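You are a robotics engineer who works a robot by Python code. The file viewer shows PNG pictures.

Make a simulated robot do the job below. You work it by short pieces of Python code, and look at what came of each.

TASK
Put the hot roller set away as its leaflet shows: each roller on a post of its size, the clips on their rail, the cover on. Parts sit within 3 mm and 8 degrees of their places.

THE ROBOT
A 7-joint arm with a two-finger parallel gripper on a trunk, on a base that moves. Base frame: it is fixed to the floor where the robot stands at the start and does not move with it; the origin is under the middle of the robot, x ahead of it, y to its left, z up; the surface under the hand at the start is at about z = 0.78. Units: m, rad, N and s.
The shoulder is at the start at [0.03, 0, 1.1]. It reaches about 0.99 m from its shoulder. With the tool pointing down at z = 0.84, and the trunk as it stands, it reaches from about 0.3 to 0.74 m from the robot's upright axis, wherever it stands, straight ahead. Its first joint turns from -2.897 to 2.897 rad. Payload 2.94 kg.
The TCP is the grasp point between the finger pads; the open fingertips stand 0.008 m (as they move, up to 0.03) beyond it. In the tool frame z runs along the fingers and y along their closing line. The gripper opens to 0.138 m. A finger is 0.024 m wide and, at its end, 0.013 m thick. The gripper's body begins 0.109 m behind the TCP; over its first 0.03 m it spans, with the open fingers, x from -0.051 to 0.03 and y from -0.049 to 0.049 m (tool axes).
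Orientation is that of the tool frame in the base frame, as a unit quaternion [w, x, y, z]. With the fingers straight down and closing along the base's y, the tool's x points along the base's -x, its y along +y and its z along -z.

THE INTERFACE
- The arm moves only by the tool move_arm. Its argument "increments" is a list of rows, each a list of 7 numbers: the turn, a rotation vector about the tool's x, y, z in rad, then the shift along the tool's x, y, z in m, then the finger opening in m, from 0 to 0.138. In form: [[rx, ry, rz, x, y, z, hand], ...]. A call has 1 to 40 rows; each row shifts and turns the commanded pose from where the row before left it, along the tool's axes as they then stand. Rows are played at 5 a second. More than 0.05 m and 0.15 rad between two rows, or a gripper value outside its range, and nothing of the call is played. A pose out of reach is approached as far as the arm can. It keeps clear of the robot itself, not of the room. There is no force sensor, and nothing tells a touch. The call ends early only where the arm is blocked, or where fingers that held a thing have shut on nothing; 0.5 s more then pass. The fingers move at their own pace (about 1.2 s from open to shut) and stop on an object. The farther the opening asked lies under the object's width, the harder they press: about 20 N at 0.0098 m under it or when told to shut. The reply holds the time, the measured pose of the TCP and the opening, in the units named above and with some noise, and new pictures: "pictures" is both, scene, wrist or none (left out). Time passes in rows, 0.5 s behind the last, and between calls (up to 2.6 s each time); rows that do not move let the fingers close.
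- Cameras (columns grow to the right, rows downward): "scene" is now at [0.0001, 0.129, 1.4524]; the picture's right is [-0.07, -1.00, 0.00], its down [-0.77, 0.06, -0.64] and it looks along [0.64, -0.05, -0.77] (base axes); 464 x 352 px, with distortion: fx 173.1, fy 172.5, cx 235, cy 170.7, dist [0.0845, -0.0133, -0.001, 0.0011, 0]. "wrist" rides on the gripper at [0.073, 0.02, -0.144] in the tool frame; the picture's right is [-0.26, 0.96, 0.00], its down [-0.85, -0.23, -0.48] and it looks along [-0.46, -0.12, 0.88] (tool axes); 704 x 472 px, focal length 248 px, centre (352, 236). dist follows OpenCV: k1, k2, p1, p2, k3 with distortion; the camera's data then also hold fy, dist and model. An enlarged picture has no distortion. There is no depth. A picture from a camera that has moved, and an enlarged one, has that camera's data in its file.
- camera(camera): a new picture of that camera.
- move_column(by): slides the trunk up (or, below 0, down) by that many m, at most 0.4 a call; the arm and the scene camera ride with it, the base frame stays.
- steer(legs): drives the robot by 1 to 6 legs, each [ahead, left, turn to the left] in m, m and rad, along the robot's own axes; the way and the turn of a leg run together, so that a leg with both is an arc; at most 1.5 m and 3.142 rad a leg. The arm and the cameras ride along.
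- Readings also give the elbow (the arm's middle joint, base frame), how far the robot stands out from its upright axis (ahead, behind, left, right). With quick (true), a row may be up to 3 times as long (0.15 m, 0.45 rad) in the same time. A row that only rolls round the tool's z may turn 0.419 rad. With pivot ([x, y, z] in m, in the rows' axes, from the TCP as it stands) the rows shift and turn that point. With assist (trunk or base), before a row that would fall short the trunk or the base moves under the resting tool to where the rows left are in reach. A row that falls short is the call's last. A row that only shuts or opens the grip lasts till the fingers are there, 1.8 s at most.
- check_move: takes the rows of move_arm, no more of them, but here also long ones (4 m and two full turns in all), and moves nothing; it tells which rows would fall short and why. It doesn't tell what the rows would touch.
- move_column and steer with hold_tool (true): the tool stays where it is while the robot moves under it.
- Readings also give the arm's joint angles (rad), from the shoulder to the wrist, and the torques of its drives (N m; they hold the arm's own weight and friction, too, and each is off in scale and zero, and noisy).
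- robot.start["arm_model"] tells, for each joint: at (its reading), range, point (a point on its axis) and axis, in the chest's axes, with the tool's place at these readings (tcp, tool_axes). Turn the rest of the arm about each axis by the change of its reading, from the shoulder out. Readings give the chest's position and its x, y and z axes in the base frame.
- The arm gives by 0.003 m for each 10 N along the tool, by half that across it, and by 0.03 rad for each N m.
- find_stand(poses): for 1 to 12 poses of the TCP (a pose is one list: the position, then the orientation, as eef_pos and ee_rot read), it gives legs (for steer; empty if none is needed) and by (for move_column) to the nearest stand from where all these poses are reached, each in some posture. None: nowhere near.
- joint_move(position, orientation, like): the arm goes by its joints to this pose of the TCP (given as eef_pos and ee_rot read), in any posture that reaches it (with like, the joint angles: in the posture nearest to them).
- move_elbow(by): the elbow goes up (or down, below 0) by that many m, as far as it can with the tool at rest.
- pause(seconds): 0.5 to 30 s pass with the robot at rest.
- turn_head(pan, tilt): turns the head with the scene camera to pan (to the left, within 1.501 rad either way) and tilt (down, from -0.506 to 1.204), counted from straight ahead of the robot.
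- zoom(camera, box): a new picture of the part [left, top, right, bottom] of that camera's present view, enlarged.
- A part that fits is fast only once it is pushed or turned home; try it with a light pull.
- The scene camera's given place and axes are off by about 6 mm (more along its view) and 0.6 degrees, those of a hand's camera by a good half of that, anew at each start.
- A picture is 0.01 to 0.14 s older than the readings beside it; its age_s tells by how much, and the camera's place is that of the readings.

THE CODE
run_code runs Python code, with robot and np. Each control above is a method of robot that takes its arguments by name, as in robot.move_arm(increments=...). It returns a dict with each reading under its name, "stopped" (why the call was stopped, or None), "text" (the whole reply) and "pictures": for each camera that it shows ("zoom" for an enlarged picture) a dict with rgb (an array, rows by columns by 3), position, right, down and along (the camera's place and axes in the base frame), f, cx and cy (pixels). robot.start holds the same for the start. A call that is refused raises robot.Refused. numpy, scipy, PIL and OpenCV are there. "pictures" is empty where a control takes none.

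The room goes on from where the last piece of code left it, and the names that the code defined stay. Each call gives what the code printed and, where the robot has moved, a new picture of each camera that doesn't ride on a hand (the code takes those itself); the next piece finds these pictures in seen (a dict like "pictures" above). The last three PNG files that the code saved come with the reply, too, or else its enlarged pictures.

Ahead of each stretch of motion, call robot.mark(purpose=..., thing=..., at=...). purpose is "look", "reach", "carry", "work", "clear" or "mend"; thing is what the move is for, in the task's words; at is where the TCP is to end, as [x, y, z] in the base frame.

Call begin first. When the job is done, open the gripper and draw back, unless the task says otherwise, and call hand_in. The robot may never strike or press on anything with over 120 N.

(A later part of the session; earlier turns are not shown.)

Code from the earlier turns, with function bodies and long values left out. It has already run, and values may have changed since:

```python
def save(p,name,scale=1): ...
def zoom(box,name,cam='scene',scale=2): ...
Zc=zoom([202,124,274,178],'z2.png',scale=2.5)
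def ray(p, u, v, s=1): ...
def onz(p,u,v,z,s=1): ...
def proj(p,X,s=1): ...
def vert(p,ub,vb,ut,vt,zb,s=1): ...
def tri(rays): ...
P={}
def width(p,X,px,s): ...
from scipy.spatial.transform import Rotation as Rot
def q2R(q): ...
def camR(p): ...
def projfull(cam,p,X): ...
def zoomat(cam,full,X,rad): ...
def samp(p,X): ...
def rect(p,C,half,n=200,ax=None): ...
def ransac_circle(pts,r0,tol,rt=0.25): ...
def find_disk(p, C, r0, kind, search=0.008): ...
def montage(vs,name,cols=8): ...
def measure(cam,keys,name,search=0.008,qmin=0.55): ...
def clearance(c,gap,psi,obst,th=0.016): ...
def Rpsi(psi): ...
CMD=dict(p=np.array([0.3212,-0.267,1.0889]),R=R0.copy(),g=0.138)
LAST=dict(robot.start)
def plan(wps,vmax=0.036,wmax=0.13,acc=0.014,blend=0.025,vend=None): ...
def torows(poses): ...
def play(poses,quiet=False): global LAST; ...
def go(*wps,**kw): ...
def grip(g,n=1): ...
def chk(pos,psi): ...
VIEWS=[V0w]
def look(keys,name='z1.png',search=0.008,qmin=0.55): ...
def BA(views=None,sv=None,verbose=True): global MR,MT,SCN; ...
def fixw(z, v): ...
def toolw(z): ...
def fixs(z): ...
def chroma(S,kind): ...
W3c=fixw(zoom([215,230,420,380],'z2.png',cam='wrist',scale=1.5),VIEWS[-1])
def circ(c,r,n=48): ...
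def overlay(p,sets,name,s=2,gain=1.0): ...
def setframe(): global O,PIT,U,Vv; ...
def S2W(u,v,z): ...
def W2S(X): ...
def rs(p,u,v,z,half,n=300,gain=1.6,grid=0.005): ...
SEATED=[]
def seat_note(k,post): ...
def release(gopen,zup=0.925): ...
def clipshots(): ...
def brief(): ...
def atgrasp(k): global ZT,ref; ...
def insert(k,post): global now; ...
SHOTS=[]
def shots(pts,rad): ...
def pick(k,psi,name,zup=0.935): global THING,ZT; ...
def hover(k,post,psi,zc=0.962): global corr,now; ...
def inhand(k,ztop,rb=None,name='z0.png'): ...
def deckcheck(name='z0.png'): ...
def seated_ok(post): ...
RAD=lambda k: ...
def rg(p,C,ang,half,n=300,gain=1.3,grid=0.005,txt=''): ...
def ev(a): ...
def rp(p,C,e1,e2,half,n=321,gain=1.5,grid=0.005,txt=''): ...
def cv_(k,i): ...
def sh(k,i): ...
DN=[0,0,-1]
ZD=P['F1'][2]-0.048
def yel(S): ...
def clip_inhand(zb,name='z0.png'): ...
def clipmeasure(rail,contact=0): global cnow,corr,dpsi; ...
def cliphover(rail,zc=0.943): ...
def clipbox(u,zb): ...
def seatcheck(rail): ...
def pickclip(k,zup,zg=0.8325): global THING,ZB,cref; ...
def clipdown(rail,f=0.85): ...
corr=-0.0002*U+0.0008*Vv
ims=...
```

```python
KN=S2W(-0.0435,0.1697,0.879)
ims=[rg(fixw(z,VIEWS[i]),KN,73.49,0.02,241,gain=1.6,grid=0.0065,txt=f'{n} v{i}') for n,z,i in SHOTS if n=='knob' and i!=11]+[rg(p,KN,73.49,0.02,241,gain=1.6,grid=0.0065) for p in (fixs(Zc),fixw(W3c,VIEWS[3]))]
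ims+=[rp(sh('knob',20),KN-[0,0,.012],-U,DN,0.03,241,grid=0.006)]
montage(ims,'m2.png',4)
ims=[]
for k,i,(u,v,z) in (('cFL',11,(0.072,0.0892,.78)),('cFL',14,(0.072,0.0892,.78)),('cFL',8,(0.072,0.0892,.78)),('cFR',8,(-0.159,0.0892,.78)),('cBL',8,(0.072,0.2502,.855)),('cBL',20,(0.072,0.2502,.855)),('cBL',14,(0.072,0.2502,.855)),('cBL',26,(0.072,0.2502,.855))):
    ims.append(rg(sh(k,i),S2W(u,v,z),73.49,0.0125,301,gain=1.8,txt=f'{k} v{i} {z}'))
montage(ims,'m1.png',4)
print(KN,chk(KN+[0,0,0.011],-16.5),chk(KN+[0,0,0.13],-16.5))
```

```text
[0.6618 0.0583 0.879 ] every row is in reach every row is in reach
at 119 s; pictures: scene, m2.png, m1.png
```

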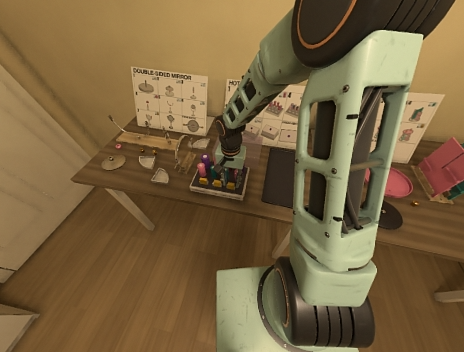

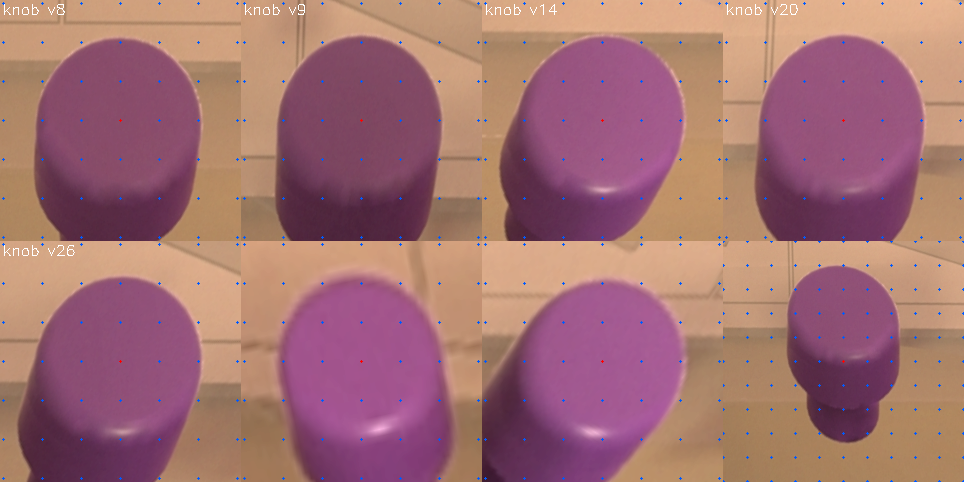

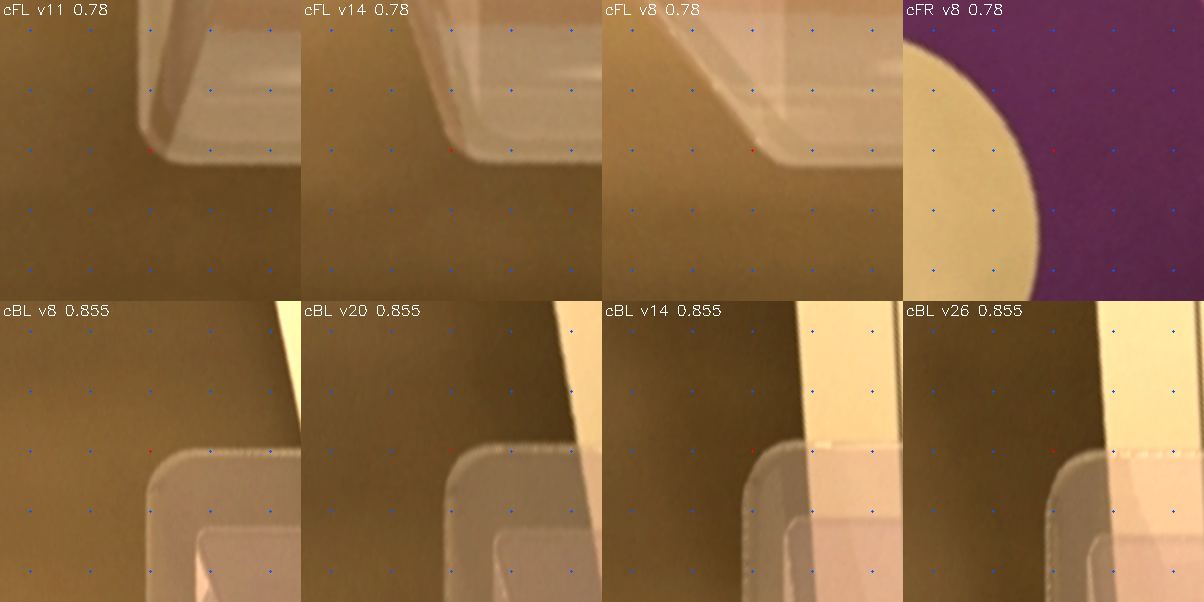

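```python
THING='cover';KN=S2W(-0.0432,0.1695,0.879);p=CMD['p'].copy();PSI=np.degrees(np.arctan2(U[1],U[0]))-90
robot.mark(purpose='reach',thing='cover',at=[float(KN[0]),float(KN[1]),0.891])
go(([p[0],p[1],0.942],None,None,0.025),([KN[0],KN[1],0.938],PSI,0.046),([KN[0],KN[1],0.891],None,None,0.018),blend=0.025)
look(SEATED,search=0.004,qmin=0.6);BA(verbose=False);brief()
grip(0.0)
Wk=toolw(zoom([293,170,411,262],'z0.png',cam='wrist',scale=1.5))
Wc0=robot.camera(camera='wrist')['pictures']['wrist'];save(Wc0,'w.png',2)
```

```text
t 122.0 pos [0.6616, 0.0582, 0.888] err mm [-0.1 -0.4 -3. ] rot err [-0.005 -0.003 -0.005] gap 0.0456 stopped None tq [-0.24, -17.1, 2.53, -7.44, -0.05, -0.06, 0.03]
fit [0.6616 0.0584 0.8895] dev [-0.  -0.2 -1.5 -3.7 -2.7 -4. ] {} mount [ 0.0754  0.0195 -0.1458]
t 122.8 pos [0.6617, 0.058, 0.8885] err mm [ 0.  -0.6 -2.5] rot err [ 0.004 -0.003 -0.003] gap 0.0277 stopped None tq [-0.44, -16.21, 2.78, -7.97, 0.09, 0.03, 0.01]
at 123 s; pictures: scene, z0.png, w.png
```

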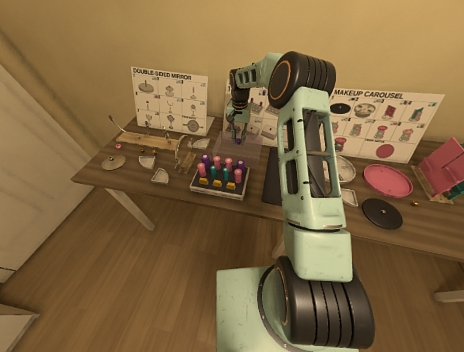

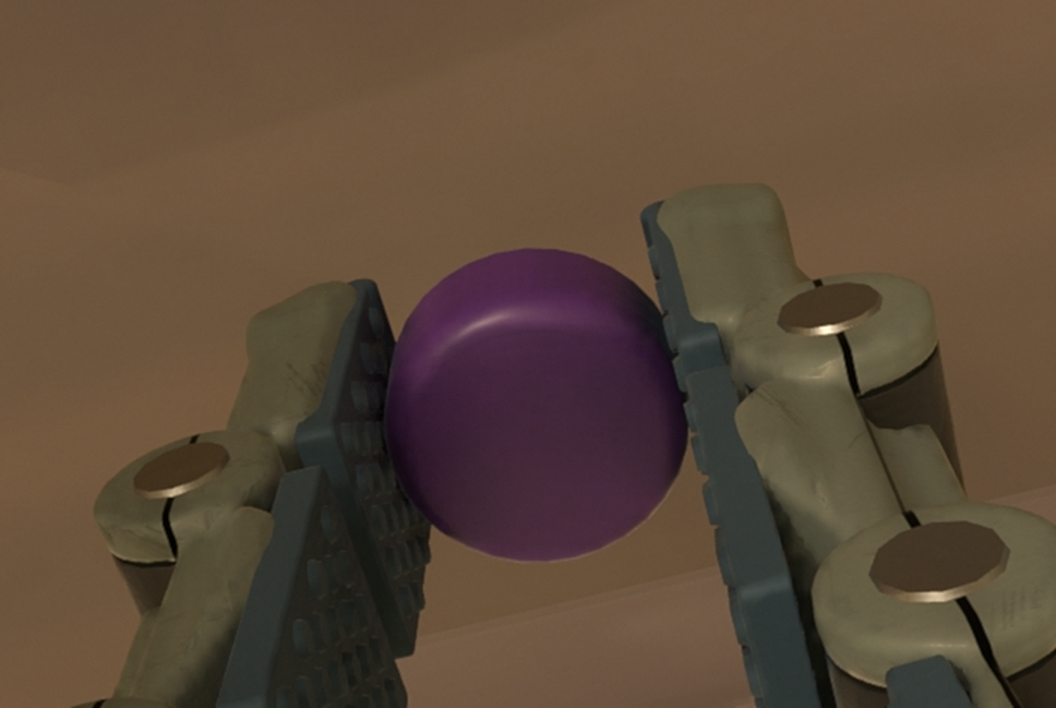

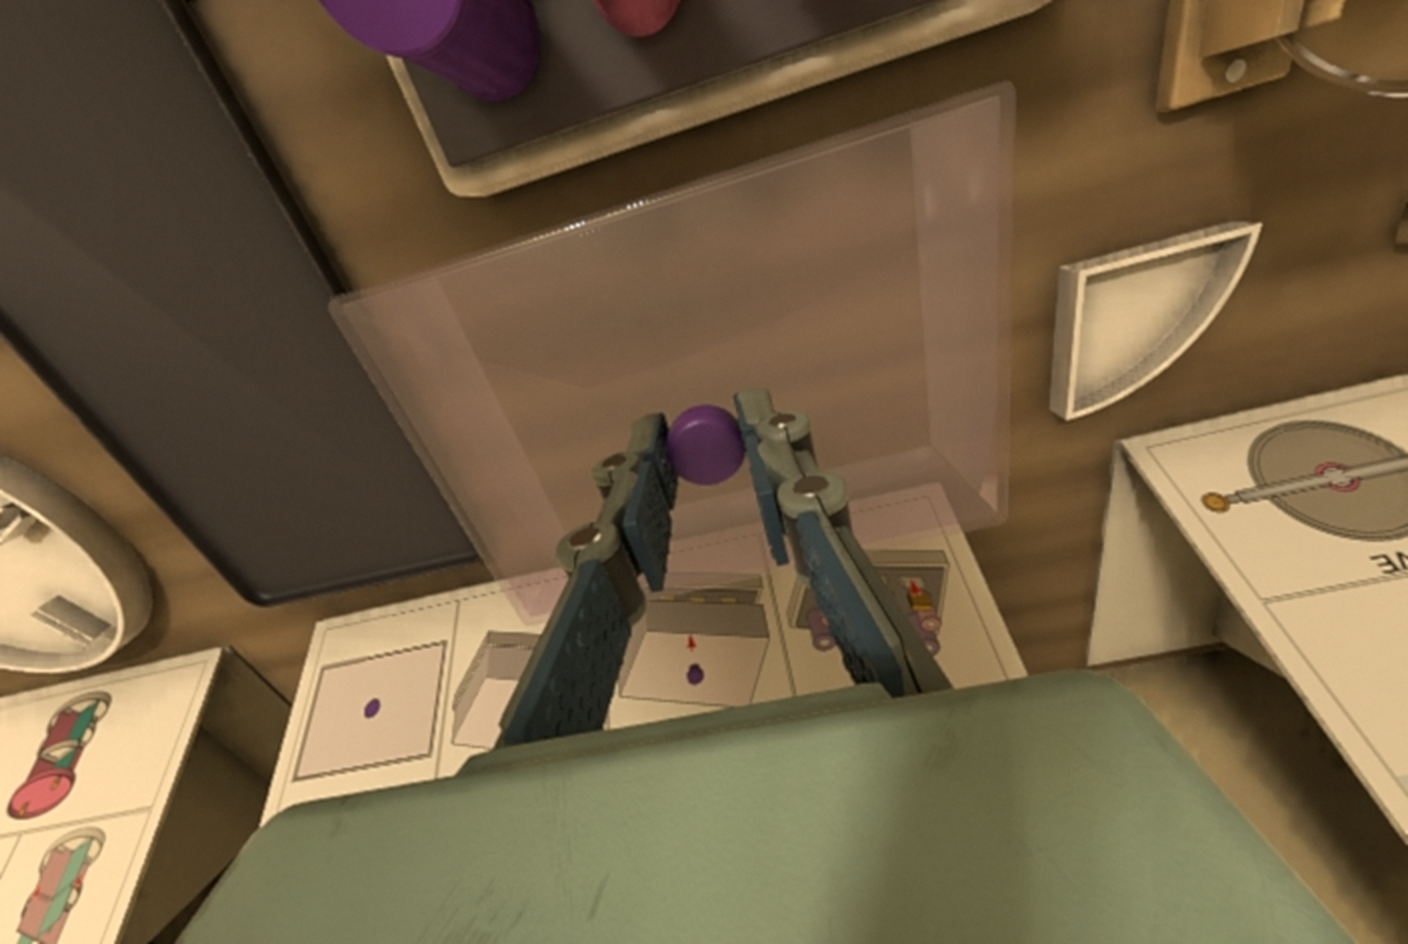

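```python
VIEWS.pop()
S3=zoom([184,148,256,202],'z2.png',scale=2.5)
ZC=0.889-0.855;HU,HV=0.1163,0.0814
def covershots():
    full=robot.camera(camera='wrist')['pictures']['wrist'];ft=toolw(full);out=[]
    for X in ([HV,HU,ZC],[HV,-HU,ZC],[-HV,HU,ZC],[-HV,-HU,ZC],[HV,HU,ZC+.075],[HV,-HU,ZC+.075],[-HV,HU,ZC+.075],[0,0,ZC-.024]):
        out.append((np.array(X),zoomat('wrist',ft,X,0.02)))
    return out
def covermont(cs,name): 
    montage([rp(toolw(z),X,[0,-1,0],[1,0,0],0.015,301,gain=1.8) for X,z in cs],name,4)
CS0=covershots();covermont(CS0,'m1.png')
```

```text
at 123 s; pictures: z2.png, m1.png
```

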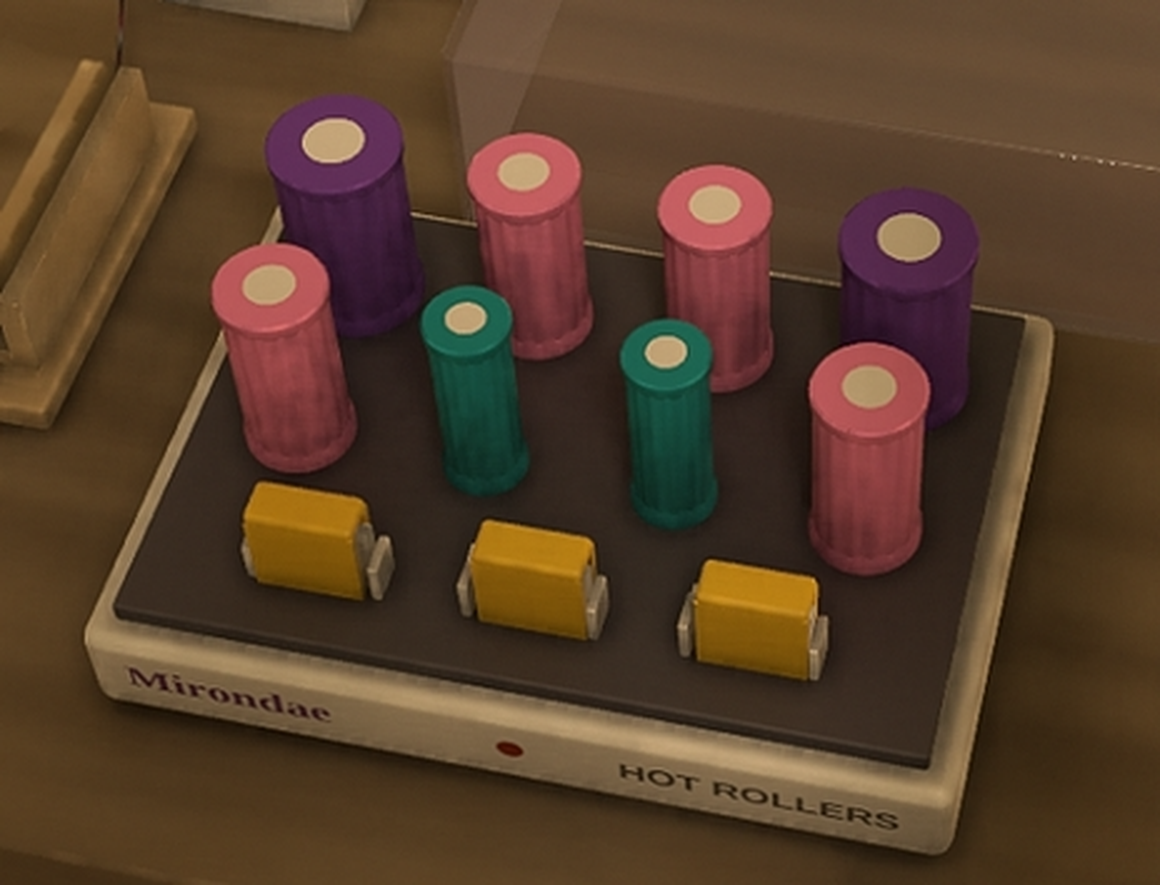

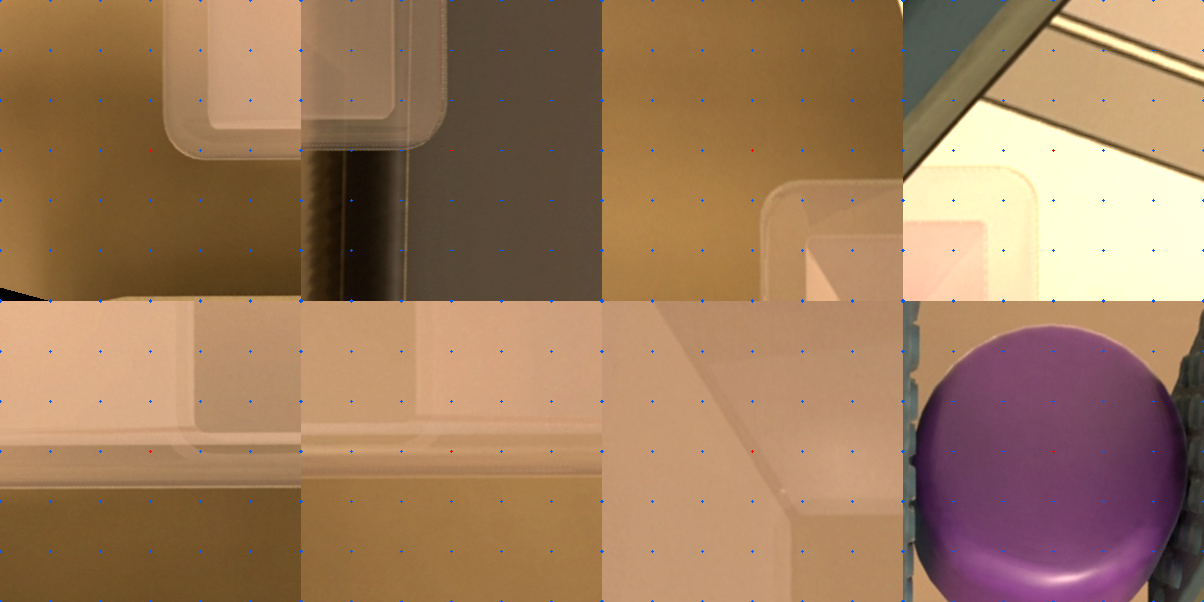

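```python
p=CMD['p'].copy();T=S2W(0,-0.018,0)-Rpsi(PSI)@np.array([0.0007,-0.0002,0])
robot.mark(purpose='carry',thing='cover',at=[float(T[0]),float(T[1]),0.923])
go(([p[0],p[1],p[2]+0.01],None,None,0.007),([p[0],p[1],1.014],None,None,0.022),([T[0],T[1],1.014],None,None,0.026),([T[0],T[1],1.002],None,None,0.012),blend=0.022,acc=0.009)
look(SEATED,search=0.004,qmin=0.6);BA(verbose=False);brief();setframe()
CS1=covershots();covermont(CS1,'m1.png')
```

```text
t 126.4 pos [0.4928, 0.1518, 1.0005] err mm [-2.1 -1.5 -1.5] rot err [-0.    -0.    -0.003] gap 0.0277 stopped None tq [-0.35, -12.06, 1.94, -8.25, 0.06, -0.05, 0.01]
fit [0.4938 0.1527 1.0008] dev [-1.1 -0.6 -1.2  0.4  0.1 -3.7] {'sB1': 0.02, 'sF1': 0.03, 'sF4': 0.02, 'sF2': 0.02, 'sF3': 0.02} mount [ 0.0754  0.0195 -0.1458]
O [0.5115 0.1482 0.    ] ang 73.48639497398482 pitch 0.05405015204668292
at 126 s; pictures: scene, z1.png, w.png, m1.png
```

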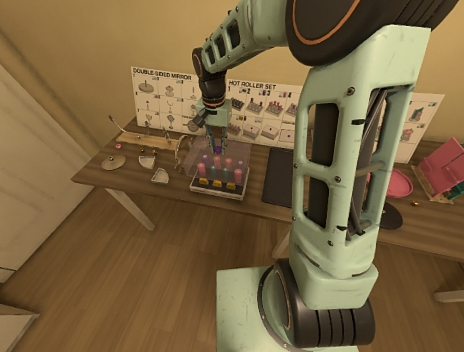

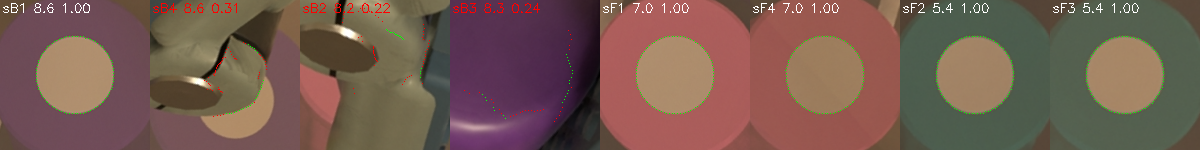

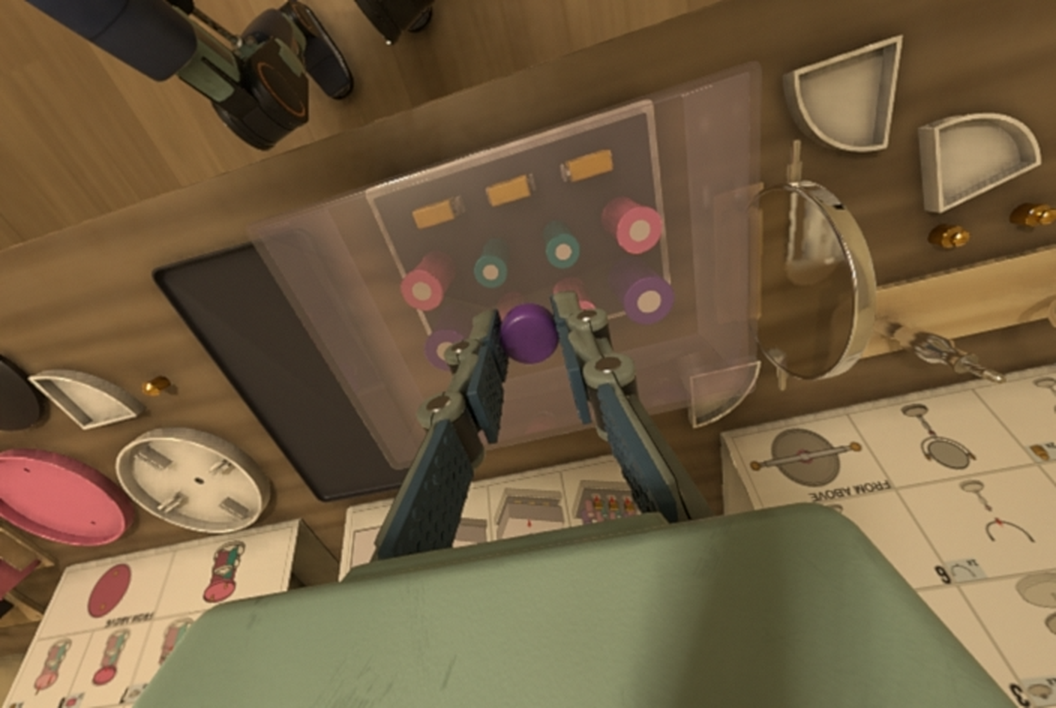

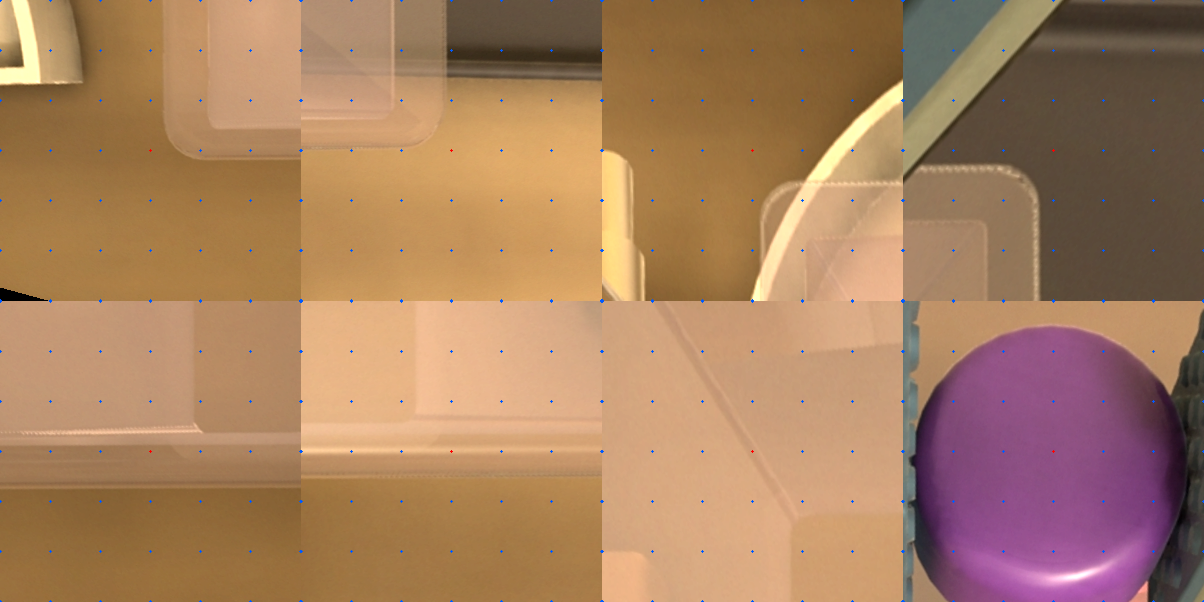

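```python
CB=np.array([0.0007,-0.0004,0.111]);CSL=0.005
def covererr():
    global corr,dpsi
    vf=VIEWS[-1]['fit'];s=W2S(vf[2]+vf[3]@CB)-[0,-0.0181,ZD];d=vf[3]@np.array([CSL,1,0])
    dpsi=np.degrees(np.arctan2(U[1],U[0])-np.arctan2(d[1],d[0]));corr=-s[0]*U-s[1]*Vv;print('cover off (u,v,above deck) mm',np.round(s*1000,2),'dpsi',round(dpsi,2))
covererr()
xy=CMD['p'][:2]+0.6*corr[:2];R=Rot.from_euler('z',dpsi*0.8,degrees=True).as_matrix()@CMD['R']
go(([*xy,0.985],R,None,0.014),([*xy,0.937],None,None,0.014),blend=0.004,acc=0.009)
look(SEATED,search=0.004,qmin=0.6);BA(verbose=False);brief();setframe();covererr()
CS2=covershots();covermont(CS2,'m1.png')
v=VIEWS[-1];zb=(v['fit'][2]+v['fit'][3]@CB)[2];ims=[];zs=[]
for u,vv in ((.112,-.095),(-.112,-.095),(.112,.059),(-.112,-.03)):
    zs.append((u,vv,fixw(zoomat('wrist',v['full'],S2W(u,vv,ZD),0.02),v)))
montage([rs(z,u,vv,h,0.0125) for h in (zb,ZD) for u,vv,z in zs],'m2.png',4)
```

```text
cover off (u,v,above deck) mm [-1.09 -0.8  71.94] dpsi -0.08
t 128.1 pos [0.494, 0.1534, 0.9357] err mm [-1.6 -0.4 -1.3] rot err [ 0.002 -0.    -0.002] gap 0.0277 stopped None tq [-0.42, -12.64, 2.28, -7.96, 0.05, 0.02, -0.03]
fit [0.4949 0.1536 0.9367] dev [-0.7 -0.3 -0.3  1.6 -0.2 -2.2] {'sB1': 0.0, 'sF1': 0.02, 'sF4': 0.02, 'sF2': 0.01, 'sF3': 0.0} mount [ 0.0754  0.0195 -0.1458]
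O [0.5114 0.1482 0.    ] ang 73.48742438886167 pitch 0.054049267884412944
cover off (u,v,above deck) mm [ 0.19 -0.06  7.9 ] dpsi -0.1
at 128 s; pictures: scene, w.png, m1.png, m2.png
```

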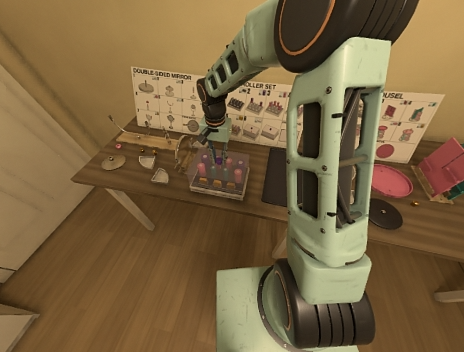

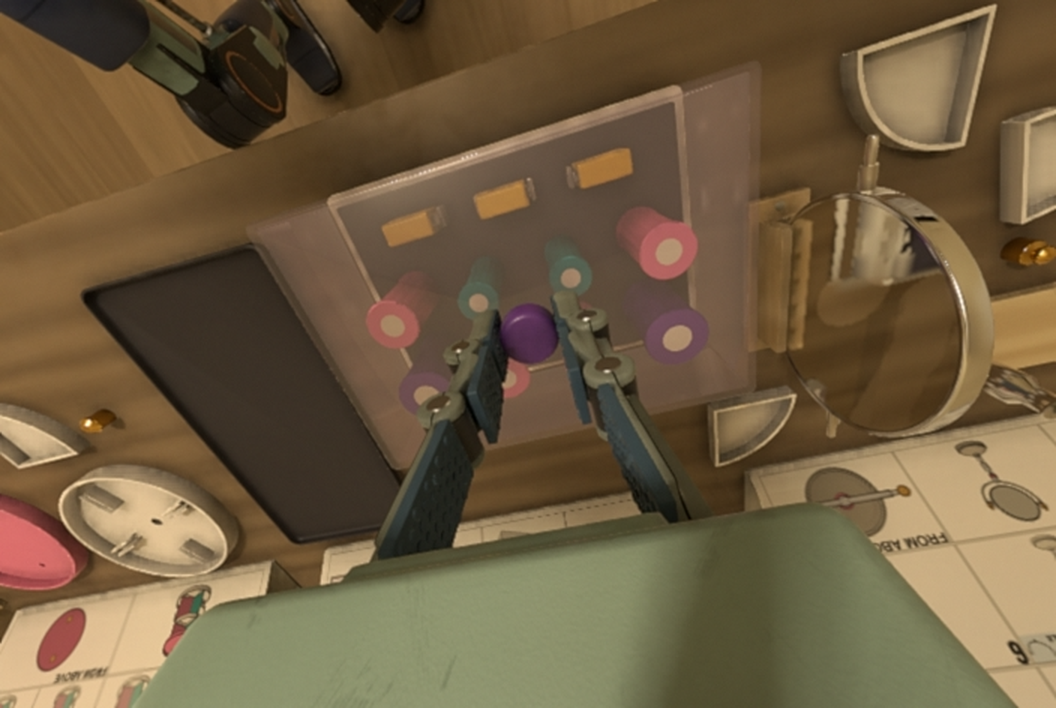

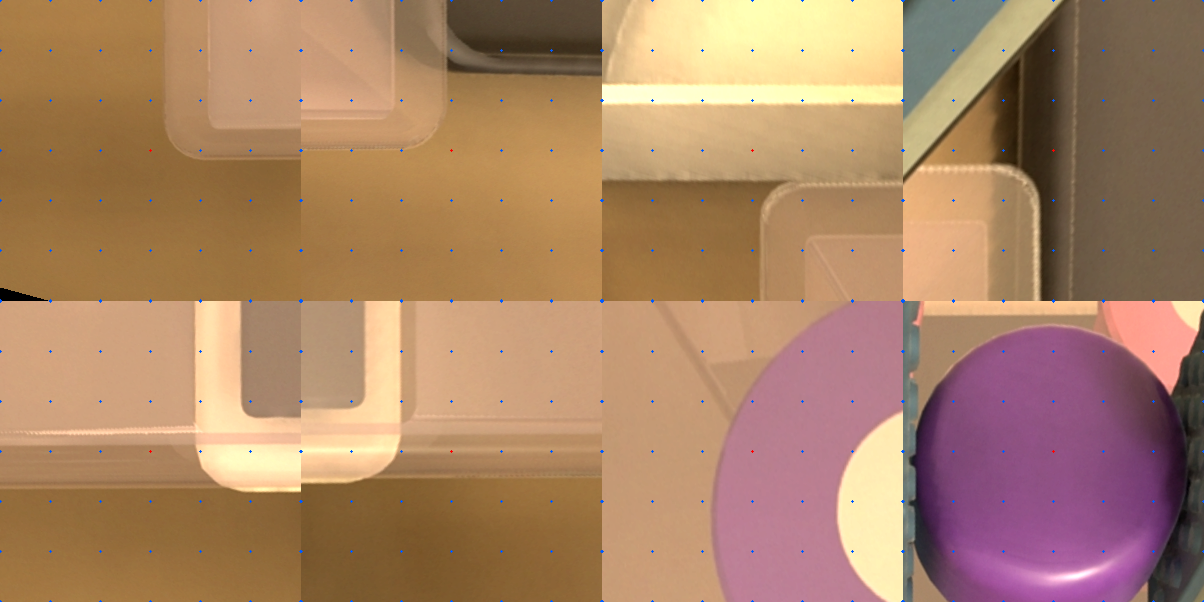

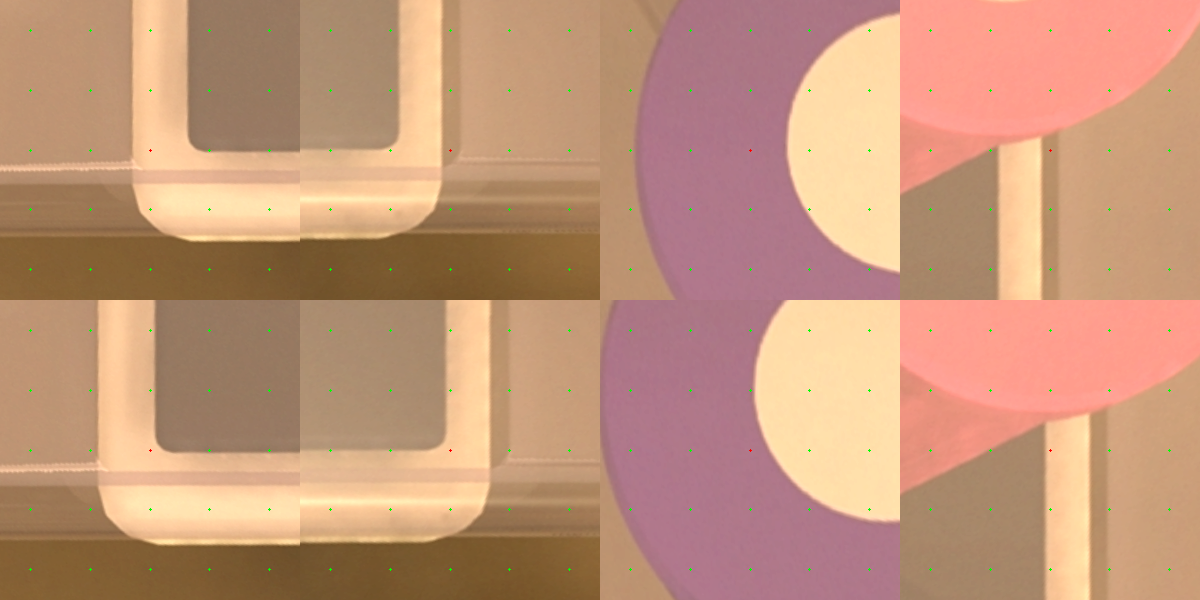

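```python
xy=CMD['p'][:2]
go(([*xy,0.919],None,None,0.005))
look(SEATED,search=0.004,qmin=0.6);VIEWS[-1]['cmd']['p']=np.r_[xy,LAST['eef_pos'][2]];BA(verbose=False);brief();setframe();covererr()
CS3=covershots();covermont(CS3,'m1.png')
S4=zoom([184,146,256,204],'z2.png',scale=2.5)
```

```text
t 129.2 pos [0.4955, 0.1538, 0.923] err mm [-0.1 -0.   4. ] rot err [-0.    -0.002 -0.004] gap 0.0277 stopped None tq [-1.09, -8.0, 1.33, -4.19, 0.02, -0.65, 0.07]
fit [0.4954 0.1538 0.9238] dev [-0.1 -0.   0.8  0.1 -1.8 -3.2] {'sB1': 0.01, 'sF1': 0.02, 'sF4': 0.01, 'sF2': 0.02, 'sF3': 0.01} mount [ 0.0754  0.0195 -0.1458]
O [0.5114 0.1482 0.    ] ang 73.48816285413022 pitch 0.0540483139671179
cover off (u,v,above deck) mm [ 0.46  0.67 -5.09] dpsi -0.04
at 129 s; pictures: scene, w.png, m1.png, z2.png
```

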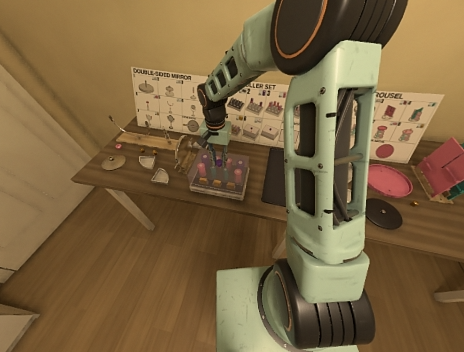

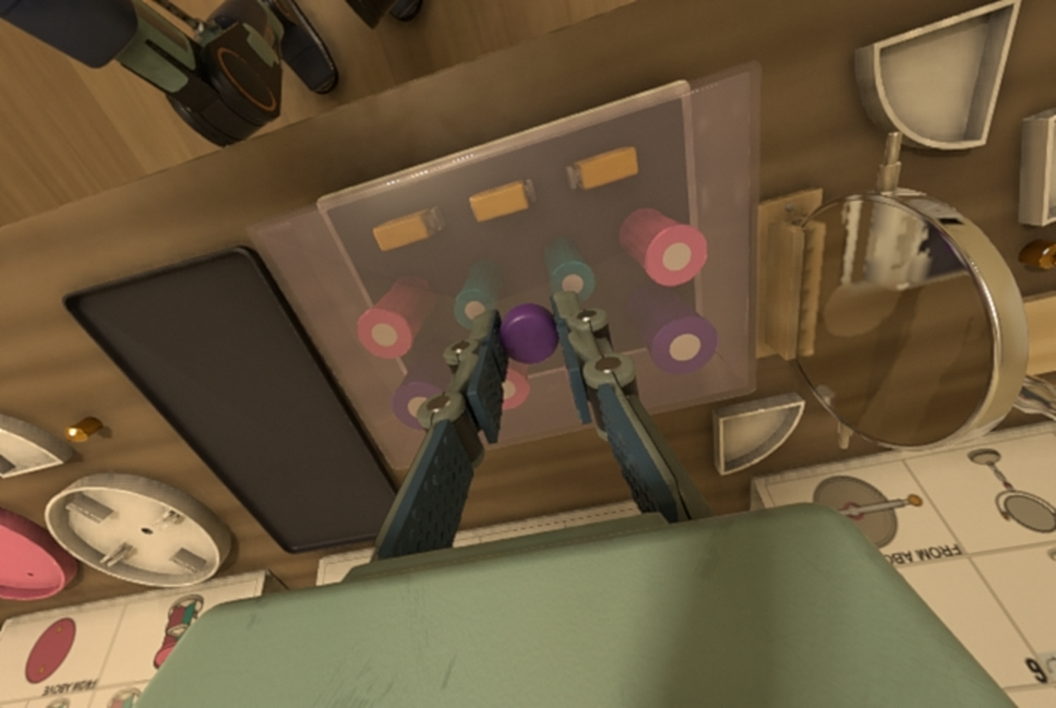

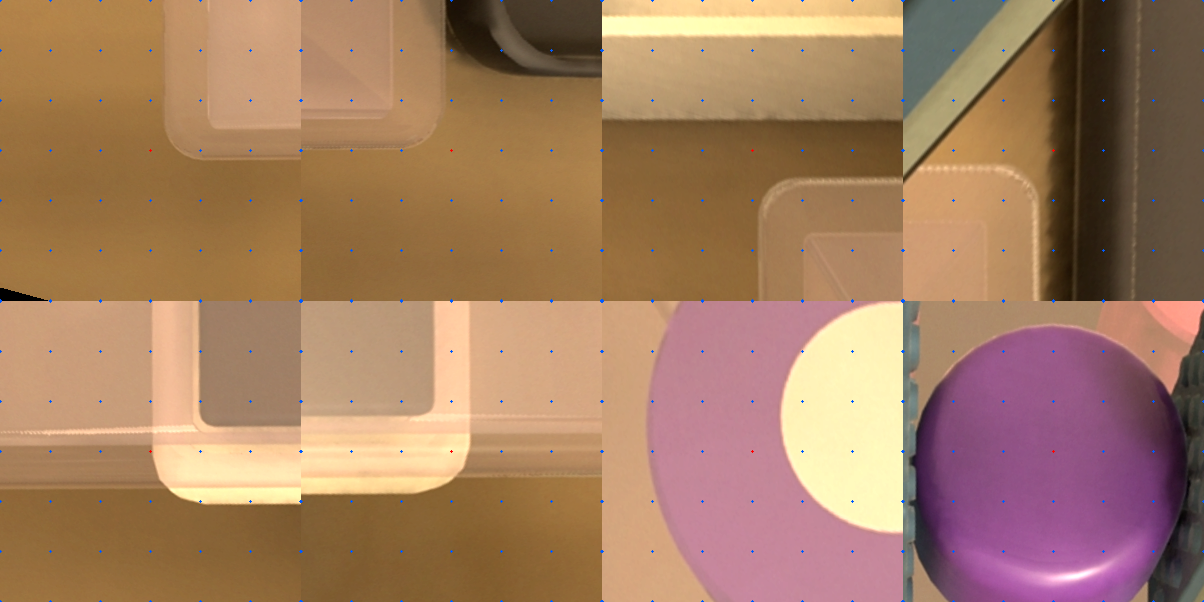

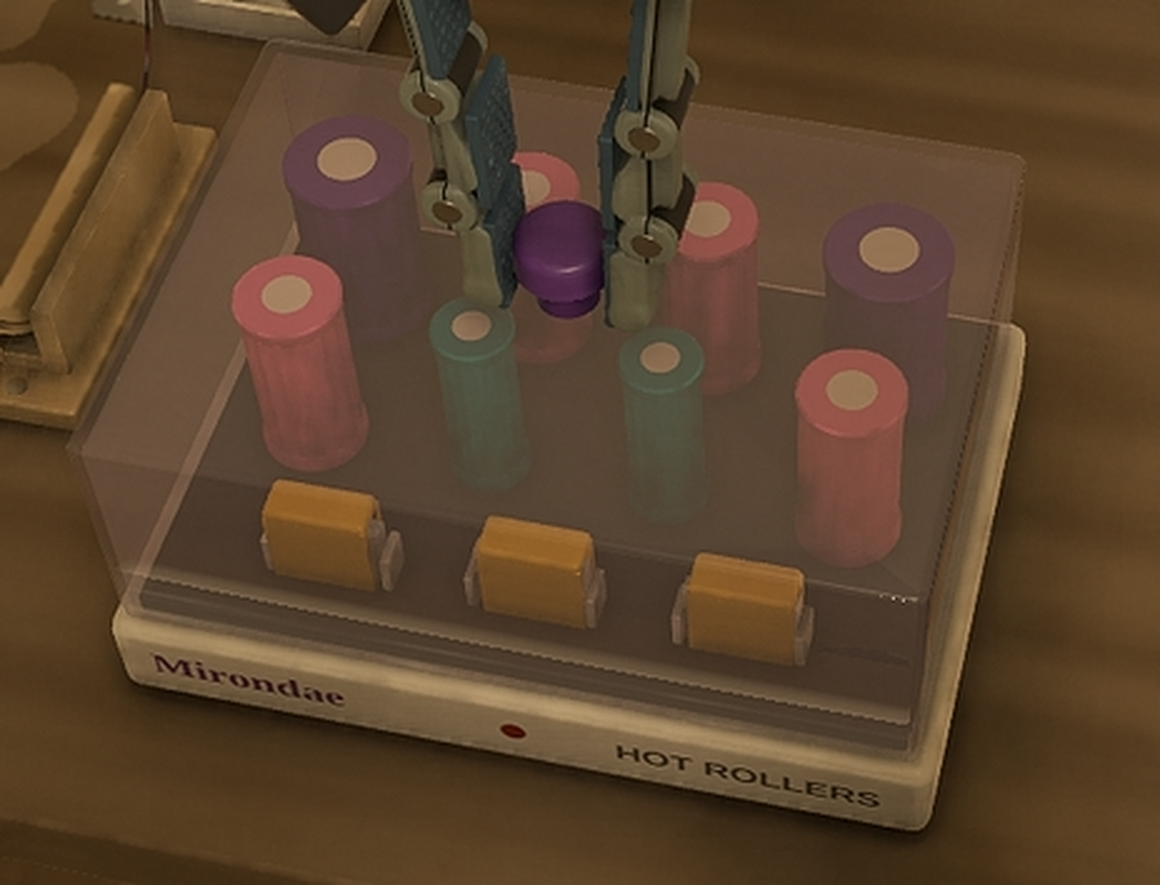

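```python
p=CMD['p'].copy()
robot.mark(purpose='clear',thing='cover',at=[float(p[0]-0.015),float(p[1]-0.02),1.05])
grip(0.05)
go(([p[0],p[1],0.985],None,0.065,0.025),([p[0]-0.015,p[1]-0.02,1.05],None,0.085))
look(SEATED,search=0.004,qmin=0.6);BA(verbose=False);brief();setframe()
for s in SEATED: print(s,'off post mm',np.round((P[s]-P[s[1:]]-[0,0,0.014])*1000,1))
Wl=zoom([235,60,470,270],'z0.png',cam='wrist',scale=1.7)
S5=zoom([184,146,256,204],'z2.png',scale=2.5)
S6=zoom([90,60,330,230],'z1.png',scale=2.5)
```

```text
t 130.0 pos [0.4947, 0.1548, 0.9206] err mm [-0.9  1.   1.6] rot err [ 0.002 -0.002 -0.004] gap 0.0504 stopped None tq [0.05, -10.17, 1.48, -4.76, -0.07, -0.16, -0.04]
t 132.0 pos [0.481, 0.1331, 1.0498] err mm [ 0.4 -0.7 -0.2] rot err [-0.001 -0.004 -0.004] gap 0.0855 stopped None tq [-0.62, -10.13, 1.14, -8.32, -0.04, 0.05, 0.06]
fit [0.4811 0.1332 1.05  ] dev [ 0.6 -0.6 -0.  -0.8 -3.6 -2.9] {'sB1': 0.01, 'sB4': 0.01, 'sB2': 0.01, 'sB3': 0.02, 'sF1': 0.02, 'sF4': 0.01, 'sF2': 0.01, 'sF3': 0.0} mount [ 0.0754  0.0194 -0.1458]
O [0.5114 0.1482 0.    ] ang 73.4893282110918 pitch 0.05404763795284455
sB1 off post mm [0.4 0.2 0.2]
sB4 off post mm [-0.6 -0.1  0.2]
sB2 off post mm [ 0.3 -0.4  0.2]
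sB3 off post mm [-0.2 -0.3  0.2]
sF1 off post mm [0.5 0.1 0.2]
sF4 off post mm [ 0.5 -0.3  0.2]
sF2 off post mm [0.5 0.  0.2]
sF3 off post mm [ 0.5 -0.3  0.2]
at 132 s; pictures: scene, z0.png, z2.png, z1.png
```

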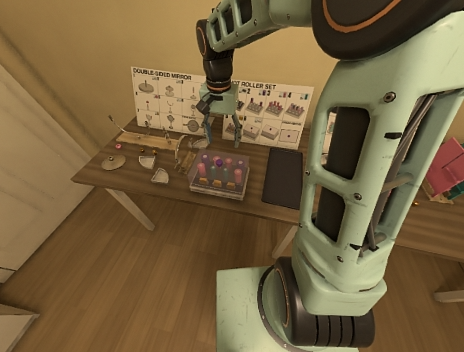

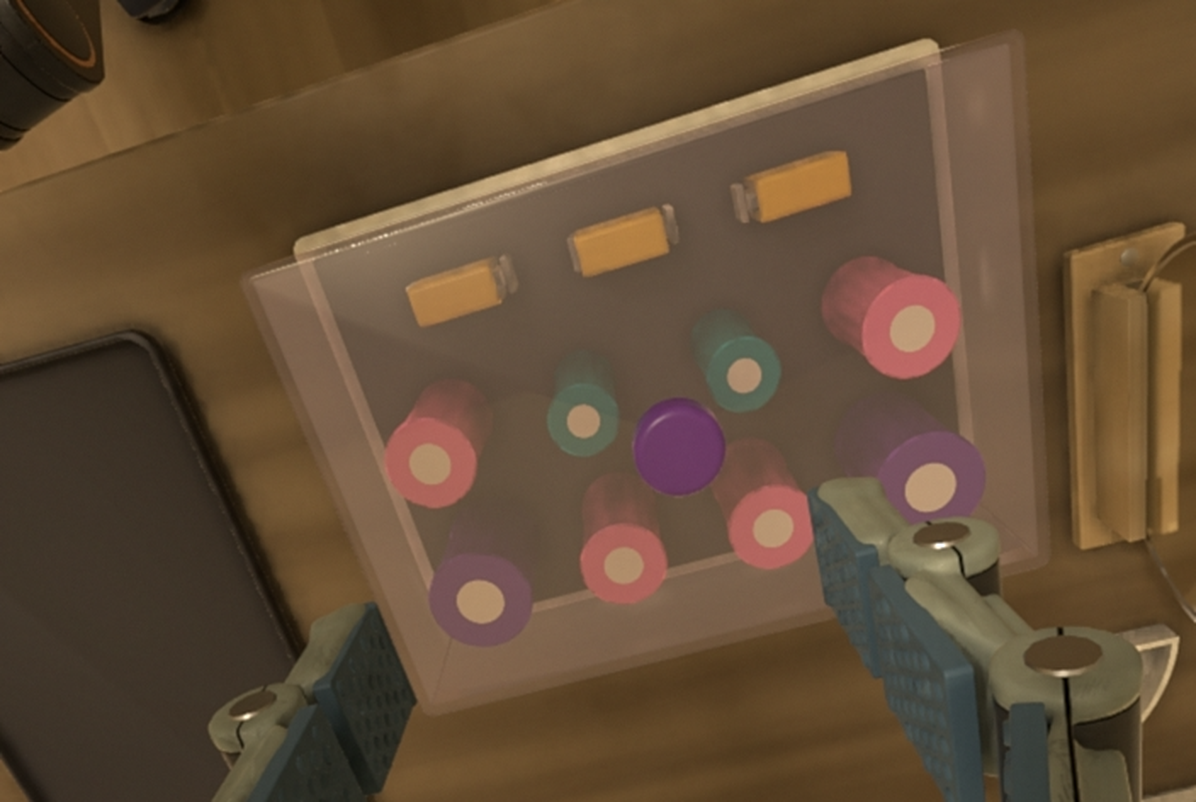

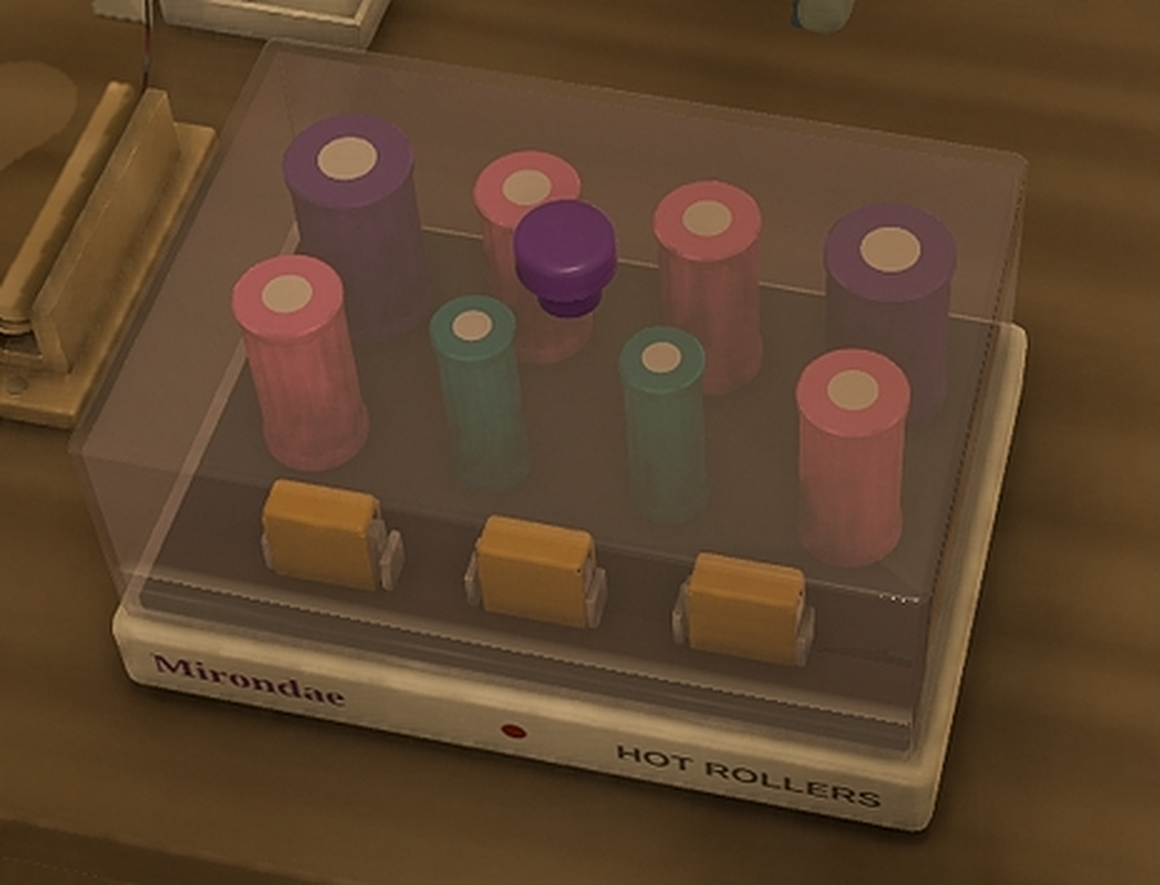

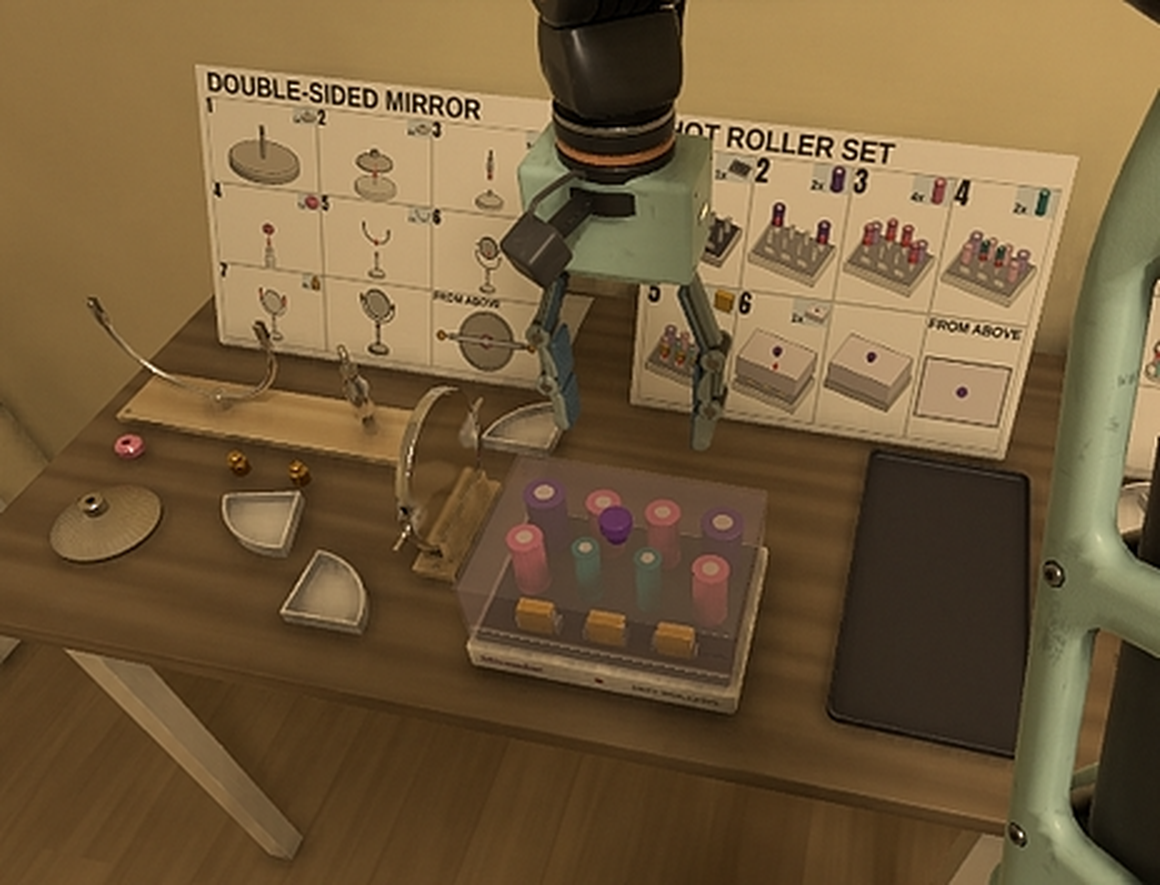

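Request:
hand_in()

```text
Handed in.
```

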